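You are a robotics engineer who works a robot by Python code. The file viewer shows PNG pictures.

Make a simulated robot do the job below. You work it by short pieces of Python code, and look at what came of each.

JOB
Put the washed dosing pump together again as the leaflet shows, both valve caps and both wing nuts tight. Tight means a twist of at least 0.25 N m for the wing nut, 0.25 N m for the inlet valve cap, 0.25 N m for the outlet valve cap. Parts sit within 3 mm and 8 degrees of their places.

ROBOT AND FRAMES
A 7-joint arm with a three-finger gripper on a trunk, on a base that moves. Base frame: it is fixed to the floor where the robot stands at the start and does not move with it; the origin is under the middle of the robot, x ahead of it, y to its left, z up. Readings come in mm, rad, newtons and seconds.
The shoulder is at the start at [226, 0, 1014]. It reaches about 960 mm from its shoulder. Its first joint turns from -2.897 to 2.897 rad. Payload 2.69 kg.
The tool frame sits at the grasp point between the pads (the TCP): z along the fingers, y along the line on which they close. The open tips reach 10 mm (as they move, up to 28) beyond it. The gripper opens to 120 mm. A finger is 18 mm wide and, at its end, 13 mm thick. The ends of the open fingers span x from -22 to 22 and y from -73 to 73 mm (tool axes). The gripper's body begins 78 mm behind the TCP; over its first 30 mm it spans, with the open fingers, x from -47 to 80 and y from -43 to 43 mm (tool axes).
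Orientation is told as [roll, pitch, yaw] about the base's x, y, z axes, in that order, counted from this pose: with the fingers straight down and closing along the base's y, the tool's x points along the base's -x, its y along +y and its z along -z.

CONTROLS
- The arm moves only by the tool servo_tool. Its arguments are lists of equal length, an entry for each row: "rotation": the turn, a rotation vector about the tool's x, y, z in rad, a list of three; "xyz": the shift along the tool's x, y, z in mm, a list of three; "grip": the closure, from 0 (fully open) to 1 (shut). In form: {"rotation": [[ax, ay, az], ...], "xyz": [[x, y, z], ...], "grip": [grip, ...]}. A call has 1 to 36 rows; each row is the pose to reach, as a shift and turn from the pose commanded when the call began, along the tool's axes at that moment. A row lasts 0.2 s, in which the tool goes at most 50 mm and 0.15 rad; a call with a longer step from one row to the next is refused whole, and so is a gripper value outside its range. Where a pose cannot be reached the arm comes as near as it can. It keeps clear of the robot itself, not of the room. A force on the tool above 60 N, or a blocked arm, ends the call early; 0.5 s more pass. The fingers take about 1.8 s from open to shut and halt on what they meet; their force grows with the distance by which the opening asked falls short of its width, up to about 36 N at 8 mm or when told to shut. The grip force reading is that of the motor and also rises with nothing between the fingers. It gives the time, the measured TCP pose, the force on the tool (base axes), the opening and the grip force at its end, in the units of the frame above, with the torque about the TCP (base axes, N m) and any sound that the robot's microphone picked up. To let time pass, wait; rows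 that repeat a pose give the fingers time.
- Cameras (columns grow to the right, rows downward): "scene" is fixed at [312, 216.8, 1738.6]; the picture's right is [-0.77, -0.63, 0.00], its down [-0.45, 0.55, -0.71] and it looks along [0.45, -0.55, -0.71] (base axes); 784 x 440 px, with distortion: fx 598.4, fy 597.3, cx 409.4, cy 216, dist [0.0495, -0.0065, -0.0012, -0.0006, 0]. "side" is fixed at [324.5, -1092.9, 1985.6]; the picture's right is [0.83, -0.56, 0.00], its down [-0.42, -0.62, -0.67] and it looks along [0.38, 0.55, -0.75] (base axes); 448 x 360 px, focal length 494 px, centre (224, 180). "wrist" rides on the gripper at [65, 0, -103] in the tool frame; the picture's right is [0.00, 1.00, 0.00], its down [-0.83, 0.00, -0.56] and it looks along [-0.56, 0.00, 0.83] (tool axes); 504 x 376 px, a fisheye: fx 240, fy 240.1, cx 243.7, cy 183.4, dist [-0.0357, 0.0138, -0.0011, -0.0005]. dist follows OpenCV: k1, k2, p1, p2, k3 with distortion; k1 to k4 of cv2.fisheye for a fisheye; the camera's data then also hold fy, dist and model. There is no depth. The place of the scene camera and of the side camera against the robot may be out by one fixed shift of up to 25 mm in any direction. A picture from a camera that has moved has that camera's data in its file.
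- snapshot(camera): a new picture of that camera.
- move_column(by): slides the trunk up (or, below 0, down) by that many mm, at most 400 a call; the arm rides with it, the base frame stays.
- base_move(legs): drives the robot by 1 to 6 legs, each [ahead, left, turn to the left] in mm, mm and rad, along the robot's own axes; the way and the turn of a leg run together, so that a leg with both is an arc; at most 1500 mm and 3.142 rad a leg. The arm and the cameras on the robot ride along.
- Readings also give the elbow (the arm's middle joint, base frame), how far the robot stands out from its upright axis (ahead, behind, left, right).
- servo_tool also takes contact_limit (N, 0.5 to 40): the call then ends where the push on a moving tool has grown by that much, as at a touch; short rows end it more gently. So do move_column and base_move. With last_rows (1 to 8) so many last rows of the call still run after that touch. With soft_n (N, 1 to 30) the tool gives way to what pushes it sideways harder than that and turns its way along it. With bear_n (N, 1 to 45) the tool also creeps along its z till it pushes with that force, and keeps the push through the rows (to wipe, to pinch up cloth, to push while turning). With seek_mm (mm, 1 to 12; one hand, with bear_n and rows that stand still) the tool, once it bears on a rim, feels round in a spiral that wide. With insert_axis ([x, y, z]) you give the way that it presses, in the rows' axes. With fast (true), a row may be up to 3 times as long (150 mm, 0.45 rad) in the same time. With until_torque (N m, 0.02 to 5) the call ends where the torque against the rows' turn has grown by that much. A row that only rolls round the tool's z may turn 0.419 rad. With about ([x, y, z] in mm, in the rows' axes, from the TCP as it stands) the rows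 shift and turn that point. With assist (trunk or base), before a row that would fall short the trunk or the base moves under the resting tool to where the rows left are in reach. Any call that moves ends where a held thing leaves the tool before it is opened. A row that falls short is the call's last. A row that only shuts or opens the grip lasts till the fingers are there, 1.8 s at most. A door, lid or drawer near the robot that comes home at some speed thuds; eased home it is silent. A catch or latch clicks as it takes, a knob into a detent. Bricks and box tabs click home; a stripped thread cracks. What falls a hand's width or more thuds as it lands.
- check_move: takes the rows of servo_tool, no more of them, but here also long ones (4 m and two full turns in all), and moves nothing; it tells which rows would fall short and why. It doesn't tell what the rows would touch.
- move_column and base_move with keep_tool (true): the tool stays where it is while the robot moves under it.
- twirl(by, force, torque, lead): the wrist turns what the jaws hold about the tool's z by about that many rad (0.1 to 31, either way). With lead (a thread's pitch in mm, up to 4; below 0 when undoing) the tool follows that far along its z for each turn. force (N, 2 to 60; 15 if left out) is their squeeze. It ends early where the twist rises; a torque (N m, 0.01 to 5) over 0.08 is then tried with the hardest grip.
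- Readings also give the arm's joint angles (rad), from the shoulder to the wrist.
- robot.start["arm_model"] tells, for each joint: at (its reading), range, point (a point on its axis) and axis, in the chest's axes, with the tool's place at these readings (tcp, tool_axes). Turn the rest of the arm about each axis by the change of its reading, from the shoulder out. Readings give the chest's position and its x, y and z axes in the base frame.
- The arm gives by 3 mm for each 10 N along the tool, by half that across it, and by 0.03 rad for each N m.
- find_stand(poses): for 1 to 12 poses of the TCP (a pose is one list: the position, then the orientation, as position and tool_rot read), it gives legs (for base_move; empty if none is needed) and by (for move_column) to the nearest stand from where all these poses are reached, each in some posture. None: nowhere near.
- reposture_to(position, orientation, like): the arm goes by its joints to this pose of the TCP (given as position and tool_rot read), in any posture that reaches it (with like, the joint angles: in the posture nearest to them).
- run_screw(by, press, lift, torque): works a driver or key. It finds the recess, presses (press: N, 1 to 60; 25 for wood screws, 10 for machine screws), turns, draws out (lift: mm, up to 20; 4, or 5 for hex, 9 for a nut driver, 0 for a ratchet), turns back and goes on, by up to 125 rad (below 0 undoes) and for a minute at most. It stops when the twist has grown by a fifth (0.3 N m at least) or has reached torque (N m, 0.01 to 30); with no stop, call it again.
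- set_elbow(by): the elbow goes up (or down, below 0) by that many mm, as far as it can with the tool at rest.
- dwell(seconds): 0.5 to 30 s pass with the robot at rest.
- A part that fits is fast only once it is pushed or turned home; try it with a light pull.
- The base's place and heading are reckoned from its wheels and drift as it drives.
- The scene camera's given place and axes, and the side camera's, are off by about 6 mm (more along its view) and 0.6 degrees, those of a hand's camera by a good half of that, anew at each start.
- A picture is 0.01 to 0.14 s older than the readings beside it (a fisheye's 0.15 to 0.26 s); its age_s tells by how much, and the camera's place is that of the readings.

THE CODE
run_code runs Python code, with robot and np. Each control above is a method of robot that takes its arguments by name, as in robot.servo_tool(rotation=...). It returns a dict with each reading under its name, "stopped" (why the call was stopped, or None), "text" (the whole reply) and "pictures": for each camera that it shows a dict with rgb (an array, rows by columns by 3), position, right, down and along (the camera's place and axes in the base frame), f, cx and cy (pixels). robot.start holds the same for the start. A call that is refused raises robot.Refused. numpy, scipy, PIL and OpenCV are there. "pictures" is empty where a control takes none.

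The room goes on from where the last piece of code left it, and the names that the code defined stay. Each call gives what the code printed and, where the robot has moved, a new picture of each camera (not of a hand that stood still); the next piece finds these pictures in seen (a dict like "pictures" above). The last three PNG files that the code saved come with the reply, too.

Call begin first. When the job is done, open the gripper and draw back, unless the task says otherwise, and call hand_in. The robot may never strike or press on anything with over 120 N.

Request:
begin()

```text
The code runs in /workdir/runs/start0.
time: 0.0
position: [496.3, 162.7, 1000.1]
tool_rot: [0.0, 0.0, 0.001]
wrist_force: [0.7, -0.2, 0.5]
wrist_torque: [0.02, 0.02, -0.02]
gripper_width: 120.2
gripper_force: 0.1
joint angles: [-1.691, 1.78, 0.99, 2.213, 1.033, 1.881, 2.47]
elbow: [209.4, 351.9, 1110.2]
trunk travel left (down, up): [-591.0, 22.0]
robot x, y, heading: [-3.8, 0.5, -0.003]
stands out: [547.0, 306.0, 424.0, 306.0]
chest position: [125.7, 0.3, 1014.1]
chest axes: [[1.0, 0.0, 0.0], [0.0, 1.0, 0.0], [0.0, 0.0, 1.0]]
at 0 s; pictures: scene, wrist, side
```

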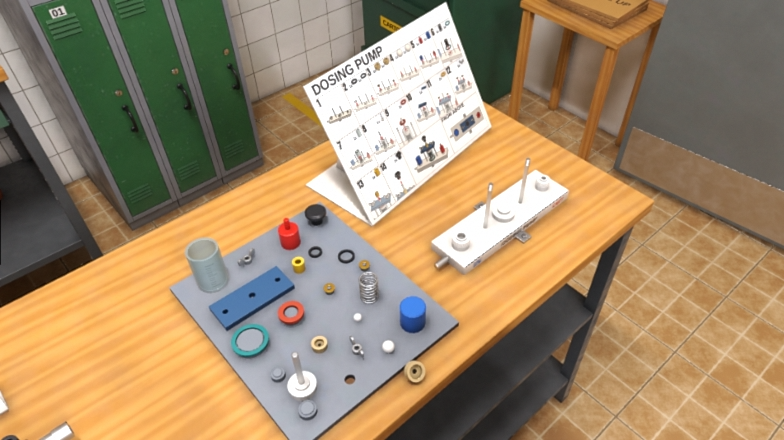

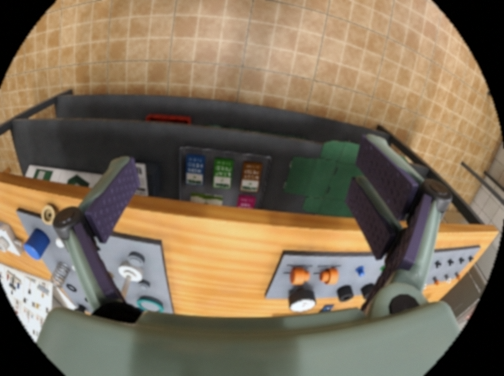

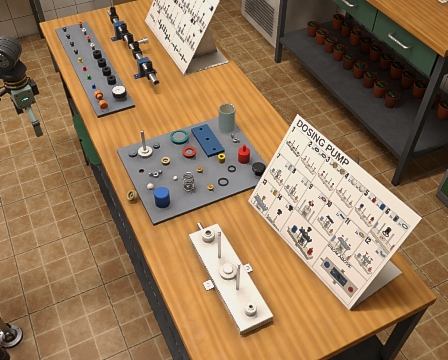

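```python
import cv2, json
from PIL import Image
s=robot.start
for k,v in s.items():
    if k not in('pictures','text'): print(k,v)
for c,p in s['pictures'].items():
    print(c,{k:v for k,v in p.items() if k!='rgb'})
im=s['pictures']['scene']['rgb']
Image.fromarray(im[0:230,295:505]).resize((1260,1380),Image.LANCZOS).save('a.png')
Image.fromarray(im[190:440,160:470]).resize((1550,1250),Image.LANCZOS).save('b.png')
im=s['pictures']['side']['rgb']
Image.fromarray(im[100:340,100:440]).resize((1700,1200),Image.LANCZOS).save('c.png')
```

```text
stopped None
time 0.0
position [496.3, 162.7, 1000.1]
tool_rot [0.0, 0.0, 0.001]
wrist_force [0.7, -0.2, 0.5]
wrist_torque [0.02, 0.02, -0.02]
gripper_width 120.2
gripper_force 0.1
joint angles [-1.691, 1.78, 0.99, 2.213, 1.033, 1.881, 2.47]
elbow [209.4, 351.9, 1110.2]
trunk travel left (down, up) [-591.0, 22.0]
robot x, y, heading [-3.8, 0.5, -0.003]
stands out [547.0, 306.0, 424.0, 306.0]
chest position [125.7, 0.3, 1014.1]
chest axes [[1.0, 0.0, 0.0], [0.0, 1.0, 0.0], [0.0, 0.0, 1.0]]
arm_model {'at': [-1.69105, 1.77971, 0.98943, 2.21325, 1.03271, 1.88164, 2.47034], 'range': [[-2.86234, 2.86234], [-1.15192, 2.16421], [-2.56563, 2.56563], [0.03491, 2.56563], [-2.86234, 2.86234], [-2.00713, 2.00713], [-3.00197, 3.00197]], 'point': [[100.0, 0.0, 100.0], [100.0, 0.0, 0.0], [87.3, 104.9, 22.4], [87.5, 349.2, 93.6], [187.9, 308.1, 146.1], [370.4, 163.2, 220.9], [370.4, 163.2, 150.9]], 'axis': [[0.0, 0.0, -1.0], [0.9928, 0.12, 0.0], [-0.1174, 0.9712, 0.2073], [0.5245, 0.2379, -0.8175], [0.7455, -0.5921, 0.306], [0.6219, 0.7831, 0.0], [0.0001, -0.0001, -1.0]], 'slides': [False, False, False, False, False, False, False], 'tcp': [370.4, 163.2, -14.4], 'tool_axes': [[-1.0, 0.0, -0.0001], [0.0, 1.0, -0.0001], [0.0001, -0.0001, -1.0]]}
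scene {'position': array([ 312. ,  216.8, 1738.6]), 'right': array([-0.773 , -0.6344,  0.    ]), 'down': array([-0.4474,  0.5451, -0.709 ]), 'along': array([ 0.4498, -0.5481, -0.7052]), 'f': 598.4, 'cx': 409.4, 'cy': 216.0, 'fy': 597.3, 'dist': array([ 0.0495, -0.0065, -0.0012, -0.0006,  0.    ]), 'model': 'radial', 'age_s': 0.115}
wrist {'position': array([ 431.2,  162.8, 1101.7]), 'right': array([-4.8e-03,  1.0e+00,  7.0e-04]), 'down': array([0.8318, 0.0037, 0.5551]), 'along': array([ 0.5551,  0.0033, -0.8318]), 'f': 240.0, 'cx': 243.7, 'cy': 183.4, 'fy': 240.1, 'dist': array([-0.0357,  0.0138, -0.0011, -0.0005]), 'model': 'fisheye', 'age_s': 0.237}
side {'position': array([  324.5, -1092.9,  1985.6]), 'right': array([ 0.8267, -0.5627,  0.    ]), 'down': array([-0.4192, -0.616 , -0.6669]), 'along': array([ 0.3753,  0.5514, -0.7451]), 'f': 494.5, 'cx': 224.0, 'cy': 180.0, 'age_s': 0.119}
at 0 s; pictures: a.png, b.png, c.png
```

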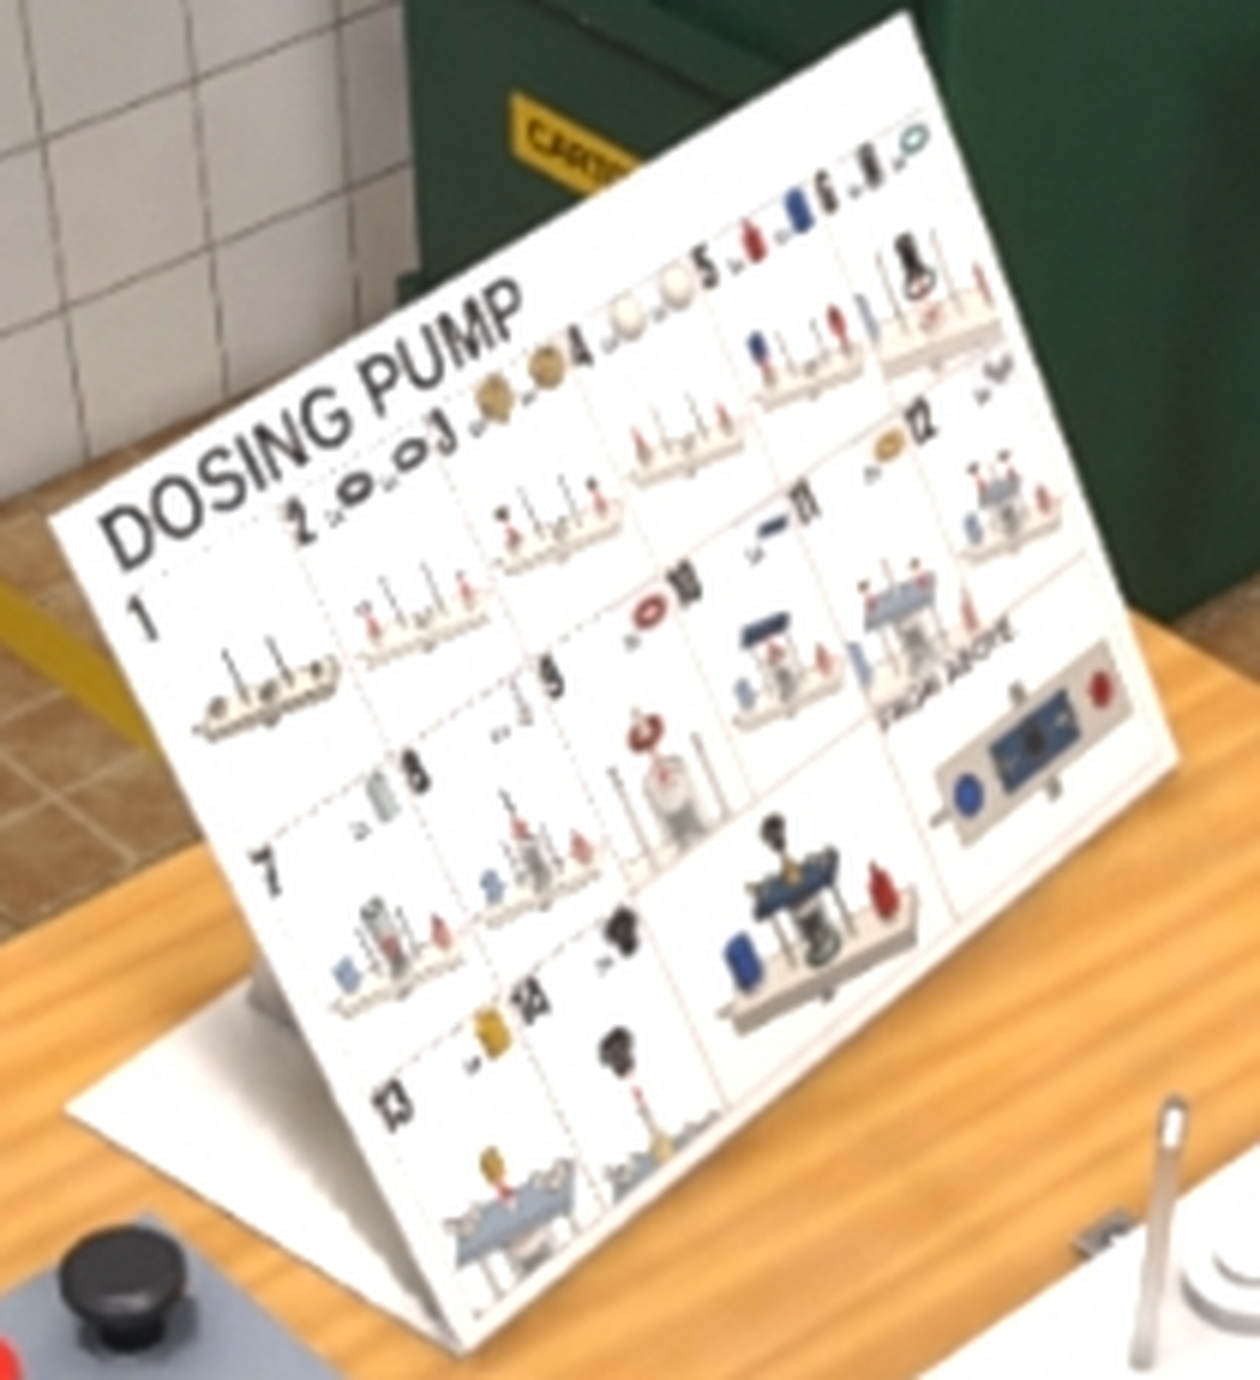

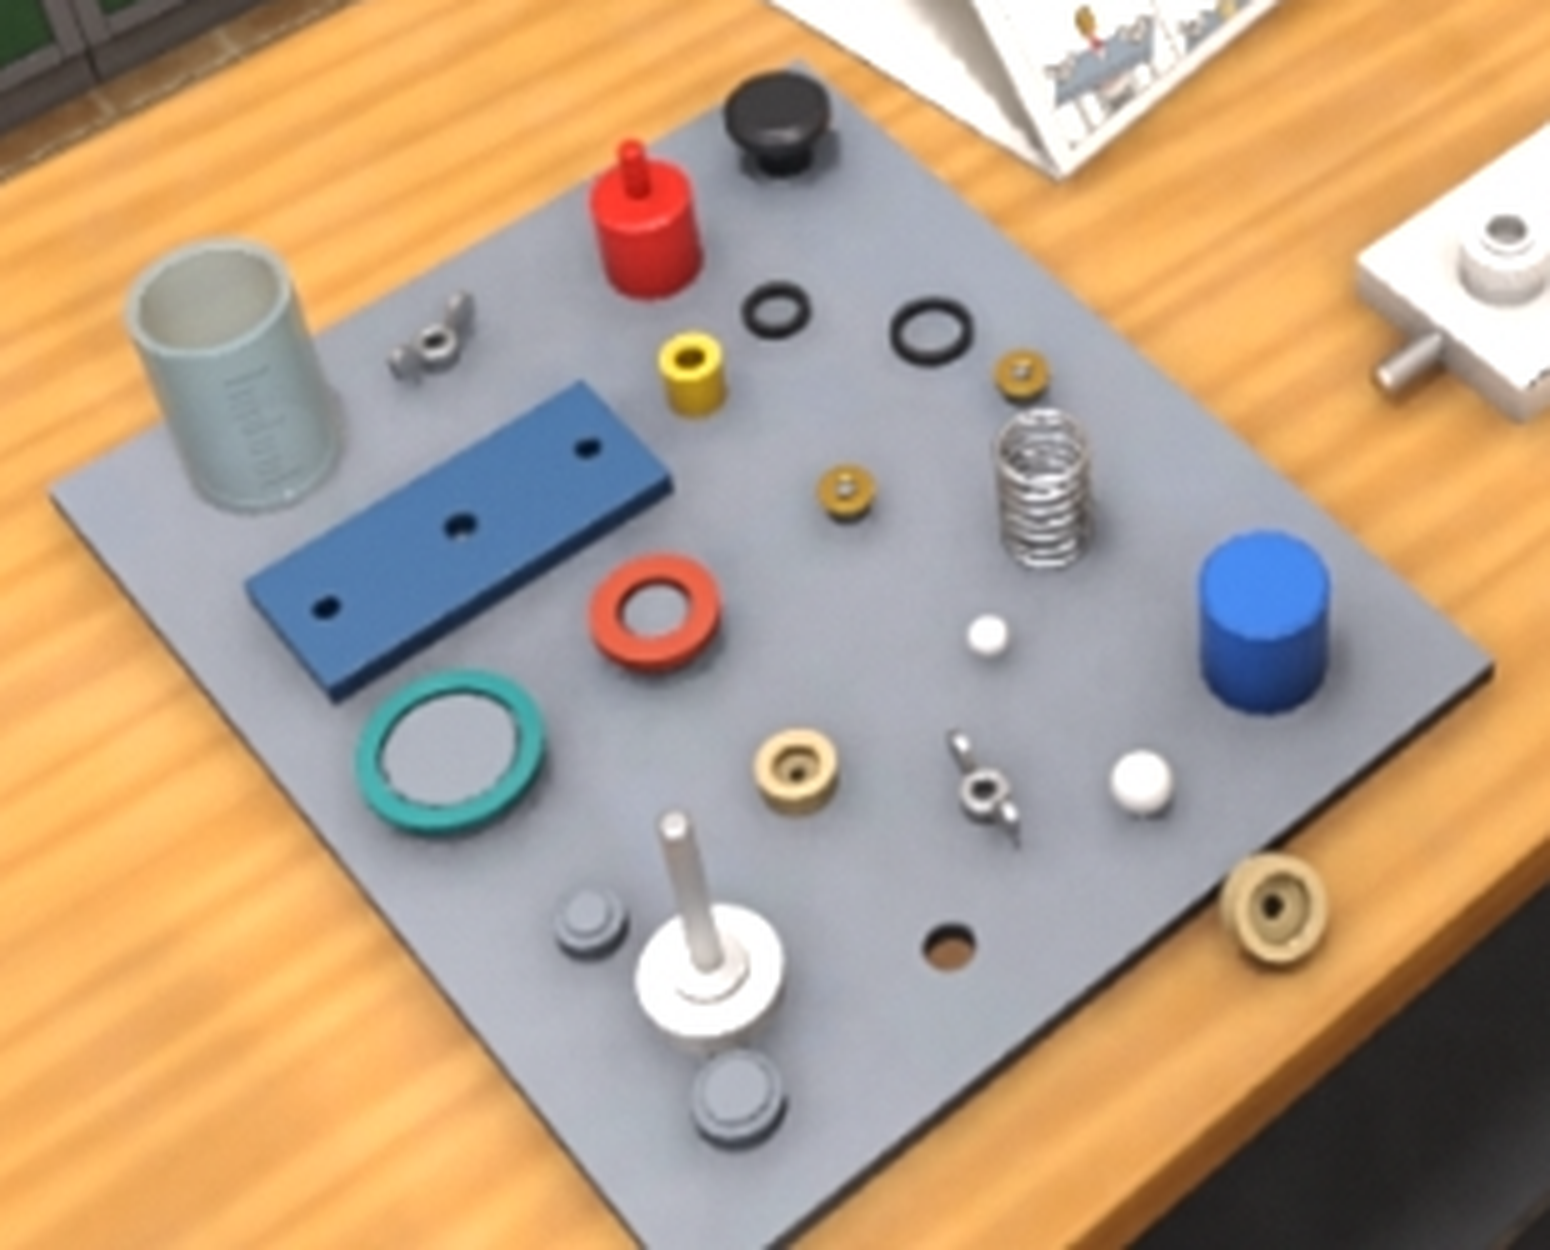

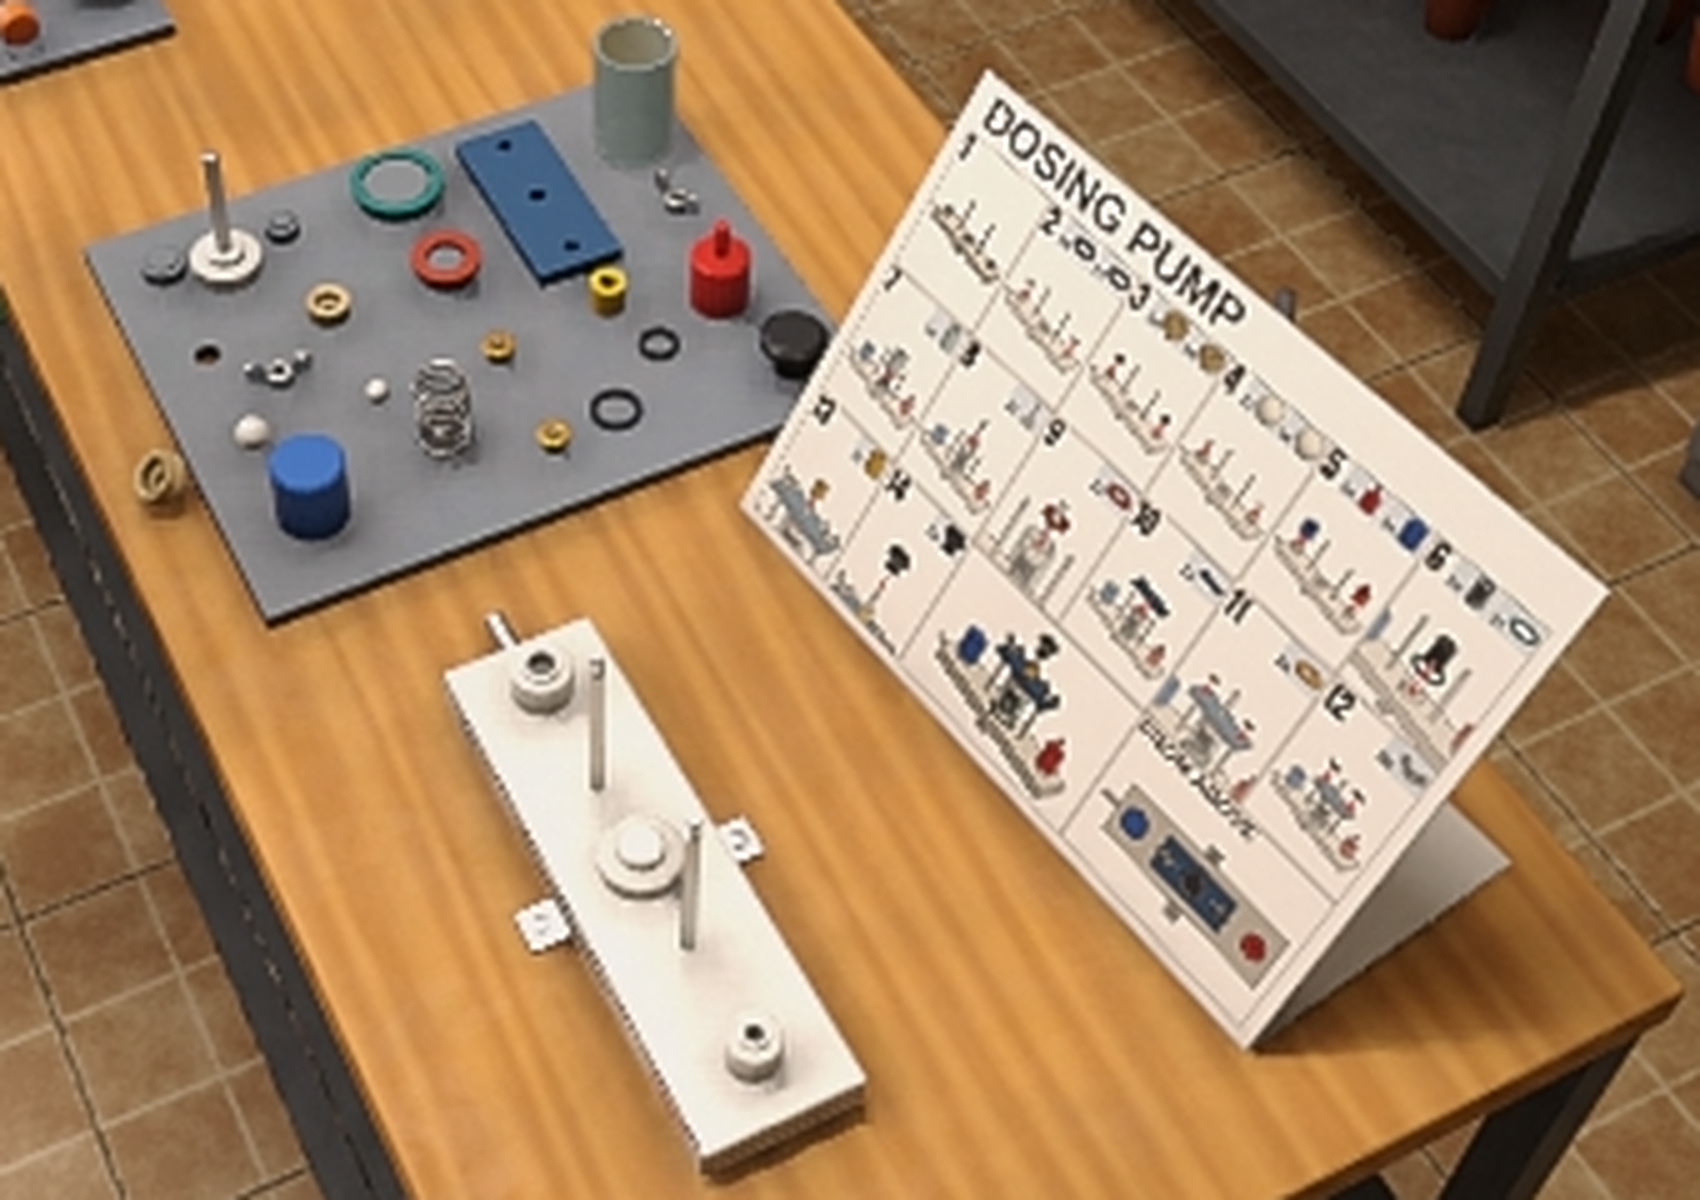

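```python
from scipy.spatial.transform import Rotation as Rot
np.set_printoptions(precision=2,suppress=True,linewidth=160)
def camR(p): return np.array([p['right'],p['down'],p['along']],float)
def camK(p): return np.array([[p['f'],0,p['cx']],[0,p.get('fy',p['f']),p['cy']],[0,0,1]],float)
def ray(p,uv):
    uv=np.array(uv,float).reshape(-1,1,2); K=camK(p)
    m=p.get('model')
    if m=='fisheye':
        x=(uv[:,0,0]-K[0,2])/K[0,0]; y=(uv[:,0,1]-K[1,2])/K[1,1]
        td=np.hypot(x,y); t=td.copy(); k=p['dist']
        for _ in range(10):
            t=td/(1+k[0]*t**2+k[1]*t**4+k[2]*t**6+k[3]*t**8)
        sc=np.sin(t)/np.maximum(td,1e-9)
        d=np.c_[x*sc,y*sc,np.cos(t)]
    else:
        n=cv2.undistortPoints(uv,K,np.array(p.get('dist',np.zeros(5)),float)).reshape(-1,2)
        d=np.c_[n,np.ones(len(n))]
    d=d@camR(p); d/=np.linalg.norm(d,axis=1)[:,None]
    return d[0] if len(d)==1 else d
def proj(p,X):
    X=np.array(X,float); one=X.ndim==1; X=X.reshape(-1,3)
    c=(X-p['position'])@camR(p).T; K=camK(p)
    if p.get('model')=='fisheye':
        r=np.hypot(c[:,0],c[:,1]); t=np.arctan2(r,c[:,2]); k=p['dist']
        td=t*(1+k[0]*t**2+k[1]*t**4+k[2]*t**6+k[3]*t**8)
        uv=np.c_[K[0,0]*td*c[:,0]/np.maximum(r,1e-9)+K[0,2],K[1,1]*td*c[:,1]/np.maximum(r,1e-9)+K[1,2]]
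    else:
        uv=cv2.projectPoints(c,np.zeros(3),np.zeros(3),K,np.array(p.get('dist',np.zeros(5)),float))[0].reshape(-1,2)
    return uv[0] if one else uv
def onz(p,uv,z):
    d=ray(p,uv); o=np.array(p['position'],float)
    if d.ndim==1: return o+d*(z-o[2])/d[2]
    return o+d*((z-o[2])/d[:,2])[:,None]
def tri(obs):
    A=np.zeros((3,3));b=np.zeros(3)
    for p,uv in obs:
        d=ray(p,uv);M=np.eye(3)-np.outer(d,d);A+=M;b+=M@p['position']
    X=np.linalg.solve(A,b)
    return X,[float(np.linalg.norm(proj(p,X)-uv).round(1)) for p,uv in obs]
S0=s['pictures']['scene'];D0=s['pictures']['side']
def sb(x,y): return (160+x/5-.4,190+y/5-.4)
def sc_(x,y): return (100+x/5-.4,100+y/5-.4)
pairs={'mat near left':((293,445),sc_(85,248)),'mat near right':(sb(1493,662),sc_(270,615)),'mat far left':(sb(50,490),sc_(655,70)),
'hole':(sb(948,946),sc_(207,353)),'big ball':(sb(1141,782),sc_(251,431)),'small ball':(sb(987,636),sc_(376,389)),
'blue top':(sb(1264,585),sc_(307,461)),'piston top':(sb(675,825),sc_(209,158)),'seat big':(sb(1277,908),sc_(157,476)),
'oring s':(sb(776,310),sc_(658,343)),'oring b':(sb(931,331),sc_(616,409)),'cyl top':(sb(211,296),sc_(635,42)),
'rod1':((490.5,185),sc_(597,662)),'rod2':((528,160),sc_(695,825)),'inlet':((461,236),sc_(541,662)),'outlet':((543,179),sc_(754,1031)),
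'leaf BL':((372,226),sc_(741,508)),'leaf BR':((492,127),sc_(1250,1048)),'leaf TL':((303,86),sc_(988,70)),'leaf TR':((446,2),sc_(1608,592))}
for k,(a,b) in pairs.items(): print(k,*tri([(S0,a),(D0,b)]))
```

```text
mat near left [679.59  25.39 884.06] [5.2, 2.4]
mat near right [ 627.98 -299.93  885.33] [0.1, 0.1]
mat far left [1073.8   -34.42  880.09] [1.4, 0.7]
hole [ 694.97 -102.75  885.47] [1.5, 0.8]
big ball [ 683.12 -182.13  895.62] [1.2, 0.7]
small ball [ 761.65 -193.2   894.3 ] [1.5, 0.9]
blue top [ 686.37 -248.95  930.61] [0.8, 0.5]
piston top [740.   -45.69 979.88] [2.0, 1.0]
seat big [ 622.67 -177.33  889.51] [0.7, 0.4]
oring s [ 925.24 -253.53  891.26] [2.1, 1.3]
oring b [ 873.81 -283.46  890.54] [1.8, 1.2]
cyl top [1018.99  -91.37  971.96] [2.6, 1.4]
rod1 [ 711.74 -503.86 1010.82] [0.6, 0.5]
rod2 [ 696.47 -606.43 1012.47] [0.2, 0.2]
inlet [ 721.54 -435.38  924.95] [0.7, 0.5]
outlet [ 686.65 -670.76  926.66] [0.0, 0.1]
leaf BL [ 895.43 -380.14  880.23] [1.6, 1.1]
leaf BR [ 892.06 -797.67  889.26] [0.1, 0.1]
leaf TL [1044.14 -379.99 1141.47] [2.9, 1.9]
leaf TR [1038.16 -796.95 1147.55] [2.1, 2.1]
at 0 s; pictures: none, as the robot has not moved
```

```python
R0=np.diag([-1.,1,-1])
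def Rof(rpy): return Rot.from_euler('xyz',rpy).as_matrix()@R0
def rpyof(R): return Rot.from_matrix(R@R0).as_euler('xyz')
class St: pass
st=St(); st.last=s; st.grip=0.0; st.log=[]
st.cp=np.array(s['position'],float); st.cR=Rof(s['tool_rot'])
def upd(r,resync=False):
    st.last=r; st.log.append({k:v for k,v in r.items() if k!='pictures'})
    if resync: st.cp=np.array(r['position'],float); st.cR=Rof(r['tool_rot'])
    return r
def P(): return np.array(st.last['position'],float)
def RR(): return Rof(st.last['tool_rot'])
def brief(r=None,tag=''):
    r=r or st.last
    print(tag,'t',r['time'],'pos',r['position'],'rot',r['tool_rot'],'F',r['wrist_force'],'T',r['wrist_torque'],'w',r['gripper_width'],'gf',r['gripper_force'],'stop:',r['stopped'], {k:v for k,v in r.items() if k in('sound','sounds','heard')})
def rows_to(p,R,step=40,rstep=0.13,n=None,p0=None,Ra=None):
    p0=P() if p0 is None else p0; Ra=RR() if Ra is None else Ra
    d=Ra.T@(np.array(p,float)-p0); rv=Rot.from_matrix(Ra.T@R).as_rotvec()
    if n is None: n=max(1,int(np.ceil(max(np.linalg.norm(d)/step,np.linalg.norm(rv)/rstep))))
    f=np.arange(1,n+1)/n
    return [list(map(float,rv*a)) for a in f],[list(map(float,d*a)) for a in f]
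def go(p=None,rpy=None,grip=None,step=40,rstep=0.13,hold=0,quiet=False,**kw):
    p=P() if p is None else np.array(p,float); R=RR() if rpy is None else Rof(rpy)
    if grip is not None: st.grip=float(grip)
    while True:
        ro,xy=rows_to(p,R,step,rstep)
        more=len(ro)+hold>36
        if more: ro,xy=ro[:30],xy[:30]
        else: ro+= [ro[-1]]*hold; xy+=[xy[-1]]*hold
        r=upd(robot.servo_tool(rotation=ro,xyz=xy,grip=[st.grip]*len(ro),**kw))
        if r['stopped'] or not more: break
    if not quiet or r['stopped']: brief(r)
    return r
r=go([480,100,1170],[0,0,0])
print(r['text'])
r=upd(robot.base_move(legs=[[80,-330,0]]));print(r['text'])
```

```text
t 1.1 pos [485.4, 122.0, 1111.0] rot [0.002, -0.002, 0.001] F [0.8, -0.2, 0.1] T [0.0, 0.0, 0.04] w 120.2 gf 0.0 stop: None {}
time: 1.1
position: [485.4, 122.0, 1111.0]
tool_rot: [0.002, -0.002, 0.001]
wrist_force: [0.8, -0.2, 0.1]
wrist_torque: [0.0, 0.0, 0.04]
gripper_width: 120.2
gripper_force: 0.0
joint angles: [-1.602, 1.958, 0.782, 2.033, 0.805, 2.002, 2.37]
elbow: [241.6, 320.0, 1174.0]
out of reach, approached as far as the arm can: row 4 (row 4: the arm would meet the robot's body; short by 27.0 mm and 0.0 rad)
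joints allow a turn about the tool's z of: [0.524, 0.0]
trunk travel left (down, up): [-591.0, 22.0]
robot x, y, heading: [-3.8, 0.5, -0.003]
stands out: [537.0, 306.0, 401.0, 306.0]
chest position: [125.6, 0.2, 1013.9]
chest axes: [[1.0, 0.0, 0.0002], [0.0, 1.0, 0.0001], [-0.0002, -0.0001, 1.0]]
time: 4.3
position: [564.1, -206.4, 1112.1]
tool_rot: [0.0, 0.0, 0.002]
wrist_force: [-0.6, 1.6, 0.4]
wrist_torque: [-0.07, 0.01, 0.0]
gripper_width: 120.2
gripper_force: 0.0
joint angles: [-1.6, 1.958, 0.784, 2.033, 0.805, 2.002, 2.37]
elbow: [320.9, -6.0, 1171.7]
trunk travel left (down, up): [-591.0, 22.0]
robot x, y, heading: [77.2, -330.4, -0.0]
stands out: [537.0, 306.0, 401.0, 306.0]
chest position: [204.6, -330.2, 1014.3]
chest axes: [[1.0, 0.0025, 0.0001], [-0.0025, 1.0, -0.0004], [-0.0001, 0.0004, 1.0]]
at 4 s; pictures: scene, wrist, side
```

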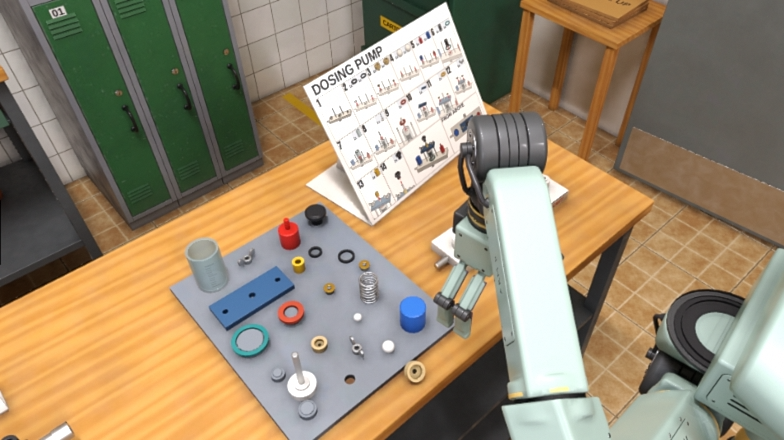

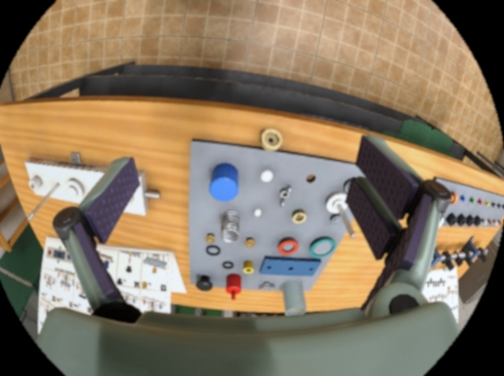

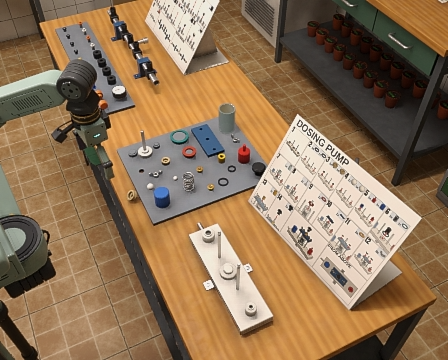

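```python
STD=('time:','position:','tool_rot:','wrist_force:','wrist_torque:','gripper_width:','gripper_force:','joint angles:','elbow:','trunk travel','robot x, y','stands out','chest position','chest axes')
def extra(r): return [l for l in r['text'].split('\n') if l.strip() and not l.startswith(STD)]
def brief(r=None,tag=''):
    r=r or st.last
    print(tag,'t',r['time'],'pos',r['position'],'rot',r['tool_rot'],'F',r['wrist_force'],'T',r['wrist_torque'],'w',r['gripper_width'],'gf',r['gripper_force'],'j',np.round(r['joint angles'],2).tolist(),'el',np.round(r['elbow']).tolist(),*(['\n   !!',extra(r)] if extra(r) else []))
def go(p=None,rpy=None,grip=None,step=40,rstep=0.13,hold=0,quiet=False,**kw):
    p=P() if p is None else np.array(p,float); R=RR() if rpy is None else Rof(rpy)
    if grip is not None: st.grip=float(grip)
    while True:
        ro,xy=rows_to(p,R,step,rstep)
        more=len(ro)+hold>36
        if more: ro,xy=ro[:30],xy[:30]
        else: ro+= [ro[-1]]*hold; xy+=[xy[-1]]*hold
        r=upd(robot.servo_tool(rotation=ro,xyz=xy,grip=[st.grip]*len(ro),**kw))
        bad=r['stopped'] or 'out of reach' in r['text']
        if bad or not more: break
    if not quiet or bad: brief(r)
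    return r
def chk(p,rpy):
    ro,xy=rows_to(p,Rof(rpy),60,0.2)
    r=robot.check_move(rotation=ro,xyz=xy,grip=[st.grip]*len(ro))
    print(p,rpy,r['text'][:400])
for p,rpy in [([700,-435,1100],[0,0,0]),([690,-670,1100],[0,0,0]),([700,-550,1180],[0,0,0]),([1020,-90,1050],[0,0,0]),([700,-550,1100],[0,0,1.57]),([700,-550,1100],[0,0,-1.57]),([900,-480,1100],[0,-0.5,0]),([900,-700,1100],[0,-0.5,0])]:
    chk(p,rpy)
```

```text
[700, -435, 1100] [0, 0, 0] every row is in reach
[690, -670, 1100] [0, 0, 0] every row is in reach
[700, -550, 1180] [0, 0, 0] would fall short: row 7 (row 7: joint 2, 6 at its end (1 is at the shoulder); short by 54.0 mm and 0.0 rad; no clear posture reaches the last pose from here; it does with the base 200.0 mm ahead and 0.0 to the left; it does with the tool turned by [-0.262, 0.0, 0.0] rad about the base axes; with assist the robot looks for a place from which the rows are in reach)
[1020, -90, 1050] [0, 0, 0] would fall short: row 6, 7, 8 (row 6: joint 6, 7 at its end (1 is at the shoulder); short by 12.0 mm and 0.0 rad; no clear posture reaches the last pose from here; it does with the base 200.0 mm ahead and 0.0 to the left; with assist the robot looks for a place from which the rows are in reach)
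[700, -550, 1100] [0, 0, 1.57] would fall short: row 1, 2, 3, 4, 5, 6, 7, 8 (row 1: the arm would meet the robot's body; short by 45.0 mm and 0.192 rad; another posture of the arm reaches the last pose; with assist the robot looks for a place from which the rows are in reach)
[700, -550, 1100] [0, 0, -1.57] would fall short: row 7, 8 (row 7: joint 6, 7 at its end (1 is at the shoulder); short by 19.0 mm and 0.087 rad; another posture of the arm reaches the last pose; with assist the robot looks for a place from which the rows are in reach)
[900, -480, 1100] [0, -0.5, 0] every row is in reach
[900, -700, 1100] [0, -0.5, 0] every row is in reach
at 4 s; pictures: scene, wrist, side
```

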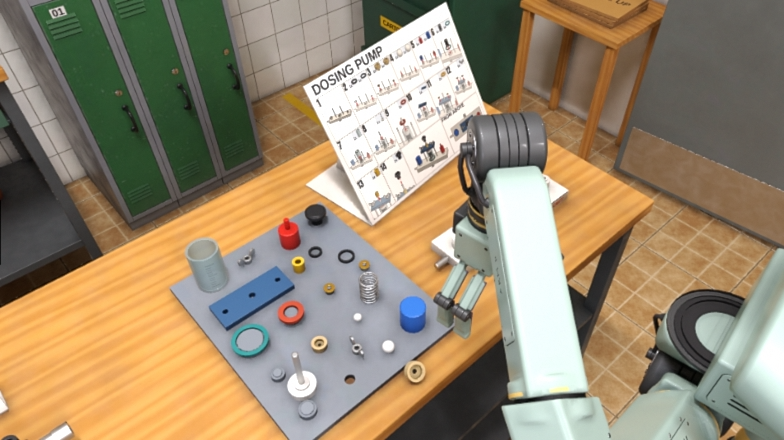

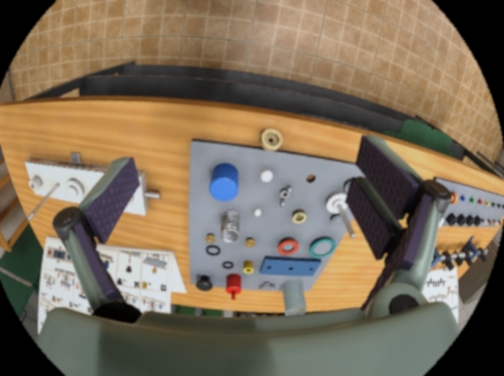

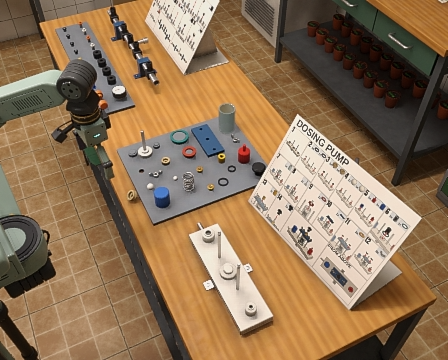

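```python
def snap(c='wrist'):
    r=robot.snapshot(camera=c); p=r['pictures'][c]; p['tcp']=P(); p['R']=RR(); p['w']=st.last['gripper_width']; return p
def rect(p,o,ex,ey,w,h,res):
    # plane picture: origin o, axes ex (right), ey (down), size w,h mm
    xs,ys=np.meshgrid((np.arange(int(w*res))+.5)/res,(np.arange(int(h*res))+.5)/res)
    X=np.array(o)+xs[...,None]*np.array(ex)+ys[...,None]*np.array(ey)
    uv=proj(p,X.reshape(-1,3)).reshape(xs.shape+(2,)).astype(np.float32)
    return cv2.remap(p['rgb'],uv[...,0],uv[...,1],cv2.INTER_CUBIC)
def save(im,n,k=1):
    im=Image.fromarray(np.ascontiguousarray(im))
    if k!=1: im=im.resize((int(im.width*k),int(im.height*k)),Image.BICUBIC)
    im.save(n)
go([720,-380,1110],[0,-0.2,0])
go([900,-450,1130],[0,-0.5,0])
p=snap(); save(p['rgb'][::-1,::-1],'a.png',2.5)
```

```text
t 6.1 pos [723.0, -381.0, 1108.6] rot [-0.001, -0.199, 0.006] F [0.7, 0.4, 0.3] T [0.0, 0.01, 0.0] w 120.2 gf 0.0 j [-0.96, 2.07, 1.02, 1.83, 1.1, 1.81, 2.07] el [505.0, -92.0, 1200.0] 
   !! ["joints allow a turn about the tool's z of: [0.873, -5.061]"]
 t 7.6 pos [898.4, -451.6, 1129.6] rot [0.005, -0.49, -0.004] F [0.2, 0.1, 0.1] T [0.03, 0.02, 0.0] w 120.2 gf 0.0 j [-0.56, 2.03, 1.21, 1.42, 1.55, 1.68, 2.22] el [594.0, -190.0, 1185.0] 
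   !! ["joints allow a turn about the tool's z of: [0.698, -5.236]"]
at 8 s; pictures: scene, wrist, side, a.png
```

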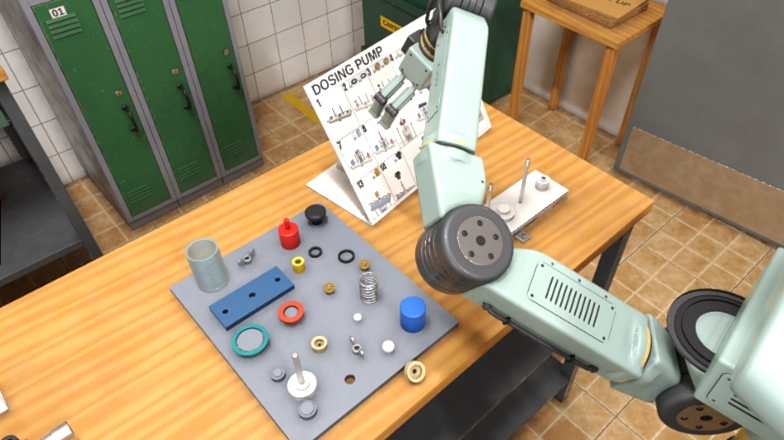

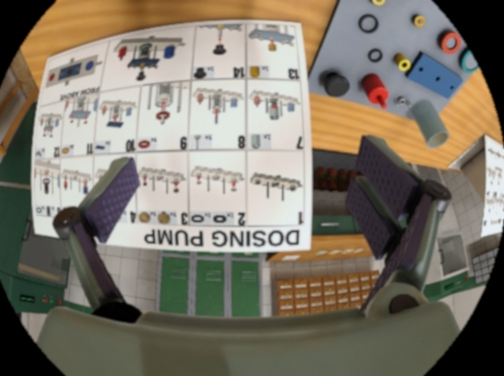

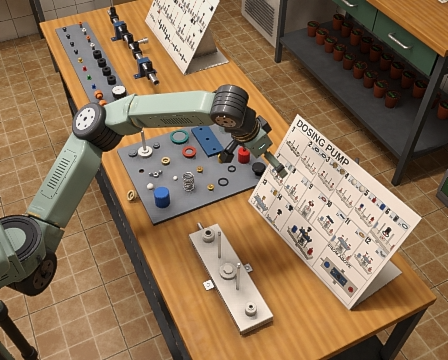

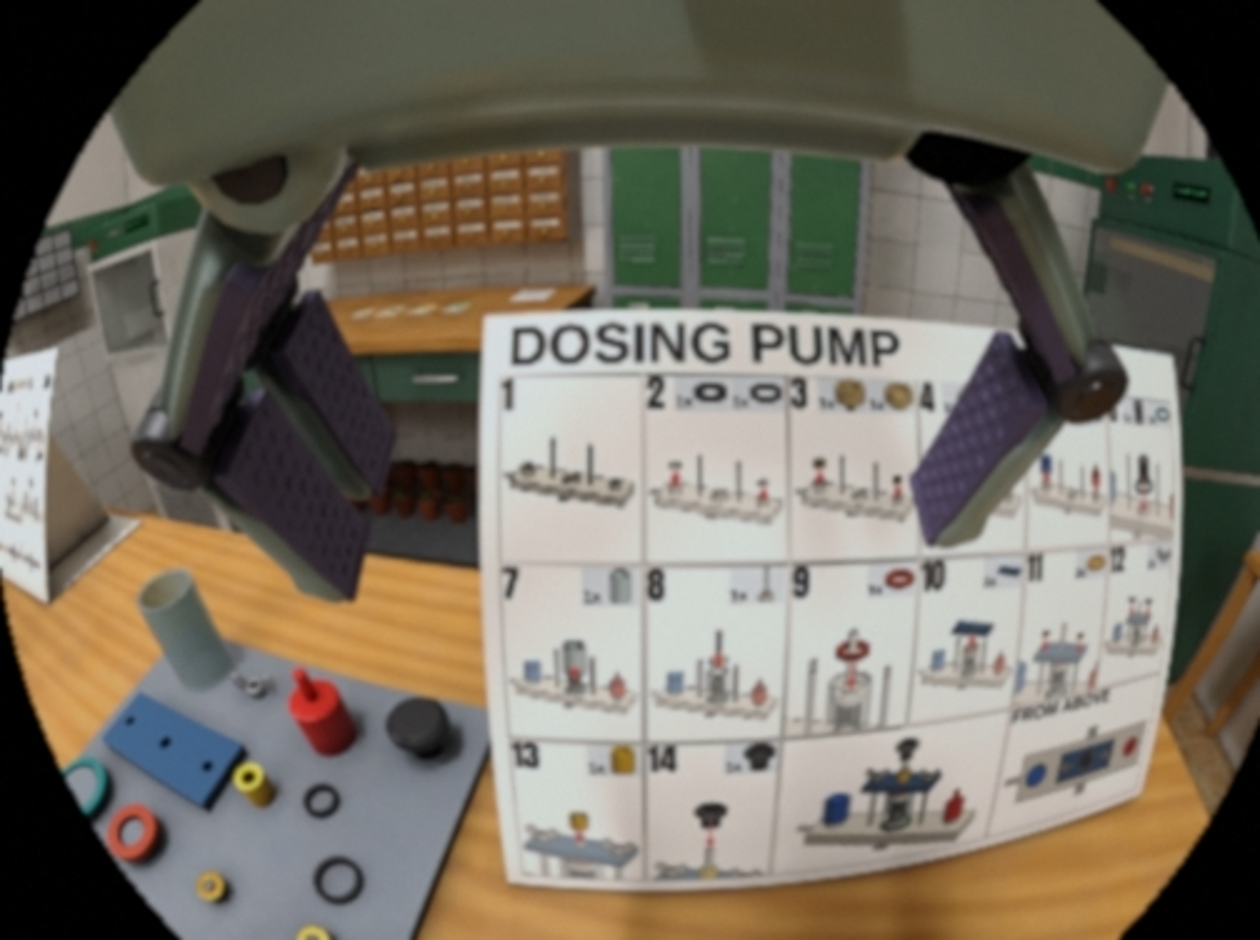

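```python
def ua(x,y,k=2.5): return (503-(x/k-.3),375-(y/k-.3))
for nm,a,b,c in [('TL',ua(484,316),(303,86),sc_(988,70)),('BL',ua(507,883),(372,226),sc_(741,508)),('BR',ua(1141,793),(492,127),sc_(1250,1048)),('TR',ua(1174,355),(446,2),sc_(1608,592))]:
    print(nm,tri([(p,a),(S0,b),(D0,c)]))
LO=np.array([1041,-380,1144.]);Lex=np.array([-0.01,-1,0]);Ley=np.array([-0.494,0,-0.87]);Ln=np.array([-0.87,0,0.494])
LF=[]
for u in (105,210,340):
    c=LO+Lex*u+Ley*65+Ln*48
    go(c,[0,-0.5,0],step=25,hold=2)
    LF.append(snap())
ims=[rect(p,LO+Lex*(u-75)+Ley*25,Lex,Ley,150,105,6) for p,u in zip(LF,(105,210,340))]
for i,n in zip(ims,'abc'): save(i,n+'.png')
```

```text
TL (array([1045.15, -379.69, 1138.53]), [2.9, 3.8, 1.5])
BL (array([ 903.03, -379.22,  880.8 ]), [9.7, 2.1, 3.5])
BR (array([ 905.07, -795.74,  878.93]), [8.1, 5.7, 3.0])
TR (array([1050.02, -793.09, 1138.77]), [7.8, 6.3, 3.7])
 t 9.0 pos [967.0, -484.5, 1112.7] rot [0.0, -0.508, -0.004] F [-0.2, -0.6, 0.3] T [-0.01, 0.0, 0.03] w 120.2 gf 0.1 j [-0.36, 2.01, 1.33, 1.14, 1.64, 1.61, 2.34] el [617.0, -251.0, 1177.0] 
   !! ['mean force: [0.52, -0.17, -0.11]', "joints allow a turn about the tool's z of: [0.524, -5.411]"]
 t 10.4 pos [964.0, -589.2, 1111.7] rot [0.003, -0.506, 0.0] F [0.6, 0.1, -0.4] T [0.0, -0.03, 0.01] w 120.2 gf 0.0 j [-0.07, 2.02, 1.43, 0.93, 1.67, 1.62, 2.28] el [632.0, -341.0, 1179.0] 
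   !! ['mean force: [0.39, -0.45, 0.16]', "joints allow a turn about the tool's z of: [0.698, -5.236]"]
 t 12.0 pos [961.9, -698.3, 1111.8] rot [-0.007, -0.491, 0.0] F [0.7, 0.6, 0.4] T [-0.03, 0.06, 0.01] w 120.2 gf 0.1 j [0.49, 2.0, 1.57, 0.18, 1.79, 1.6, 2.52] el [577.0, -514.0, 1166.0] 
   !! ['out of reach, approached as far as the arm can: row 6 (row 6: the arm is stretched; short by 23.0 mm and 0.0 rad)', "joints allow a turn about the tool's z of: [0.524, -5.585]"]
at 12 s; pictures: scene, wrist, side, a.png, b.png, c.png
```

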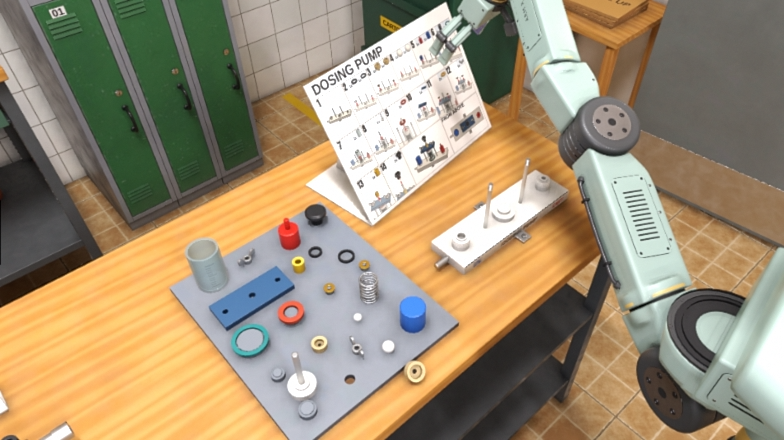

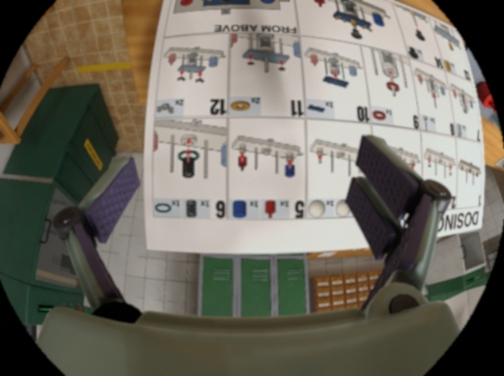

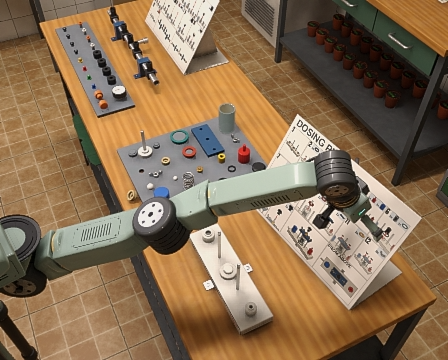

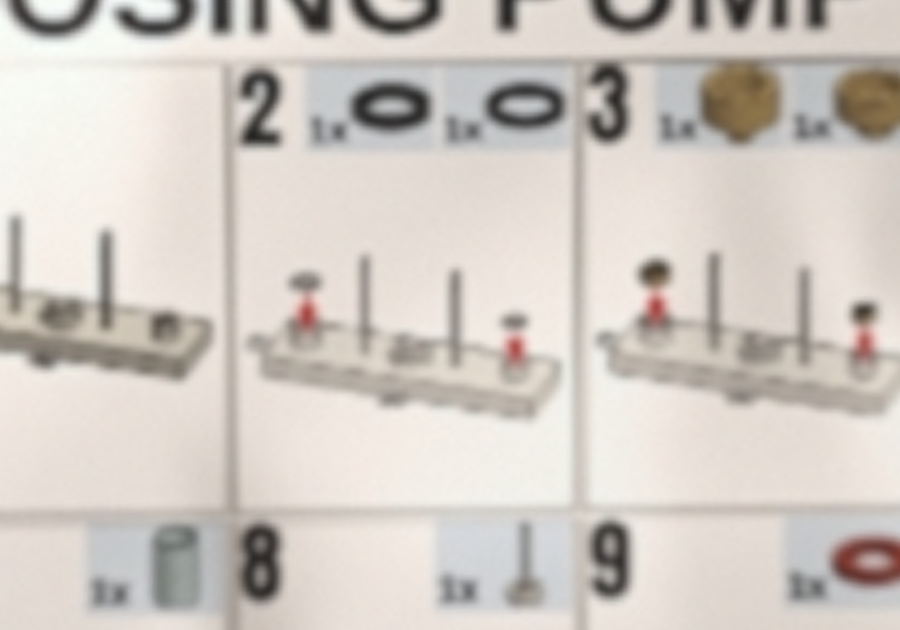

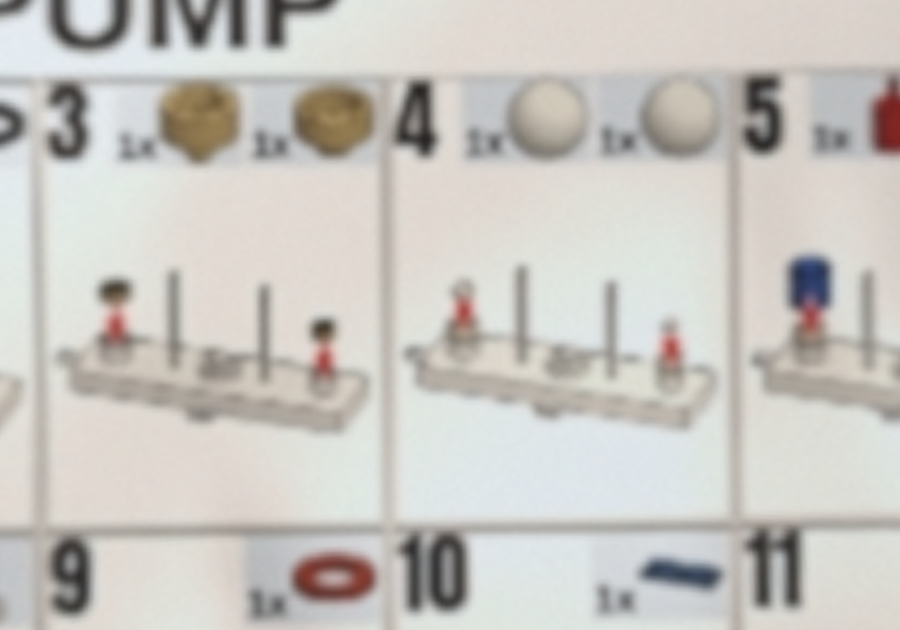

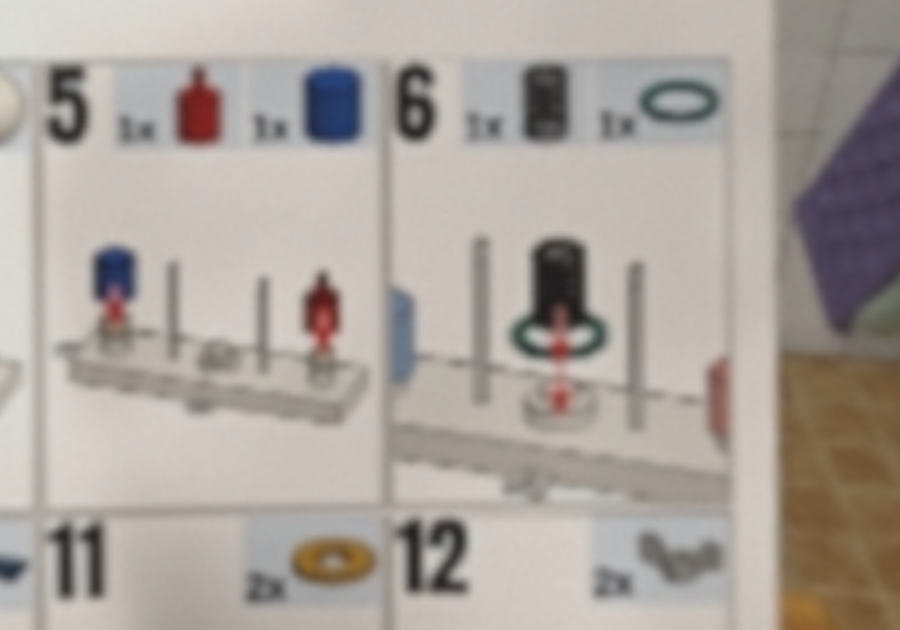

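```python
LF2=[]
for u in (335,210,90):
    c=LO+Lex*u+Ley*140+Ln*45
    go(c,[0,-0.42,0],step=25,hold=2)
    LF2.append(snap())
ims=[rect(p,LO+Lex*(u-80)+Ley*105,Lex,Ley,160,100,7) for p,u in zip(LF2,(335,210,85))]
for i,n in zip(ims[::-1],'abc'): save(i,n+'.png')
```

```text
t 13.4 pos [931.3, -714.2, 1043.1] rot [0.002, -0.429, 0.004] F [-1.0, 0.3, 0.0] T [0.0, 0.02, -0.04] w 120.2 gf 0.0 j [0.24, 1.94, 1.52, 0.74, 1.72, 1.63, 2.19] el [619.0, -444.0, 1142.0] 
   !! ['mean force: [0.08, -0.12, -0.58]', "joints allow a turn about the tool's z of: [0.698, -5.236]"]
 t 15.0 pos [929.7, -590.8, 1043.4] rot [0.0, -0.423, 0.001] F [-0.4, -0.1, 0.3] T [0.03, 0.0, -0.01] w 120.2 gf 0.0 j [-0.18, 1.94, 1.4, 1.18, 1.66, 1.64, 2.13] el [638.0, -306.0, 1148.0] 
   !! ['mean force: [0.17, 0.24, -0.13]', "joints allow a turn about the tool's z of: [0.873, -5.236]"]
 t 16.7 pos [932.0, -470.7, 1044.8] rot [0.001, -0.413, 0.0] F [1.2, -0.1, 0.1] T [-0.04, 0.01, -0.01] w 120.2 gf 0.2 j [-0.47, 1.92, 1.33, 1.36, 1.6, 1.62, 2.22] el [618.0, -209.0, 1146.0] 
   !! ['mean force: [-0.21, 0.06, -0.05]', "joints allow a turn about the tool's z of: [0.698, -5.236]"]
at 17 s; pictures: scene, wrist, side, a.png, b.png, c.png
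```

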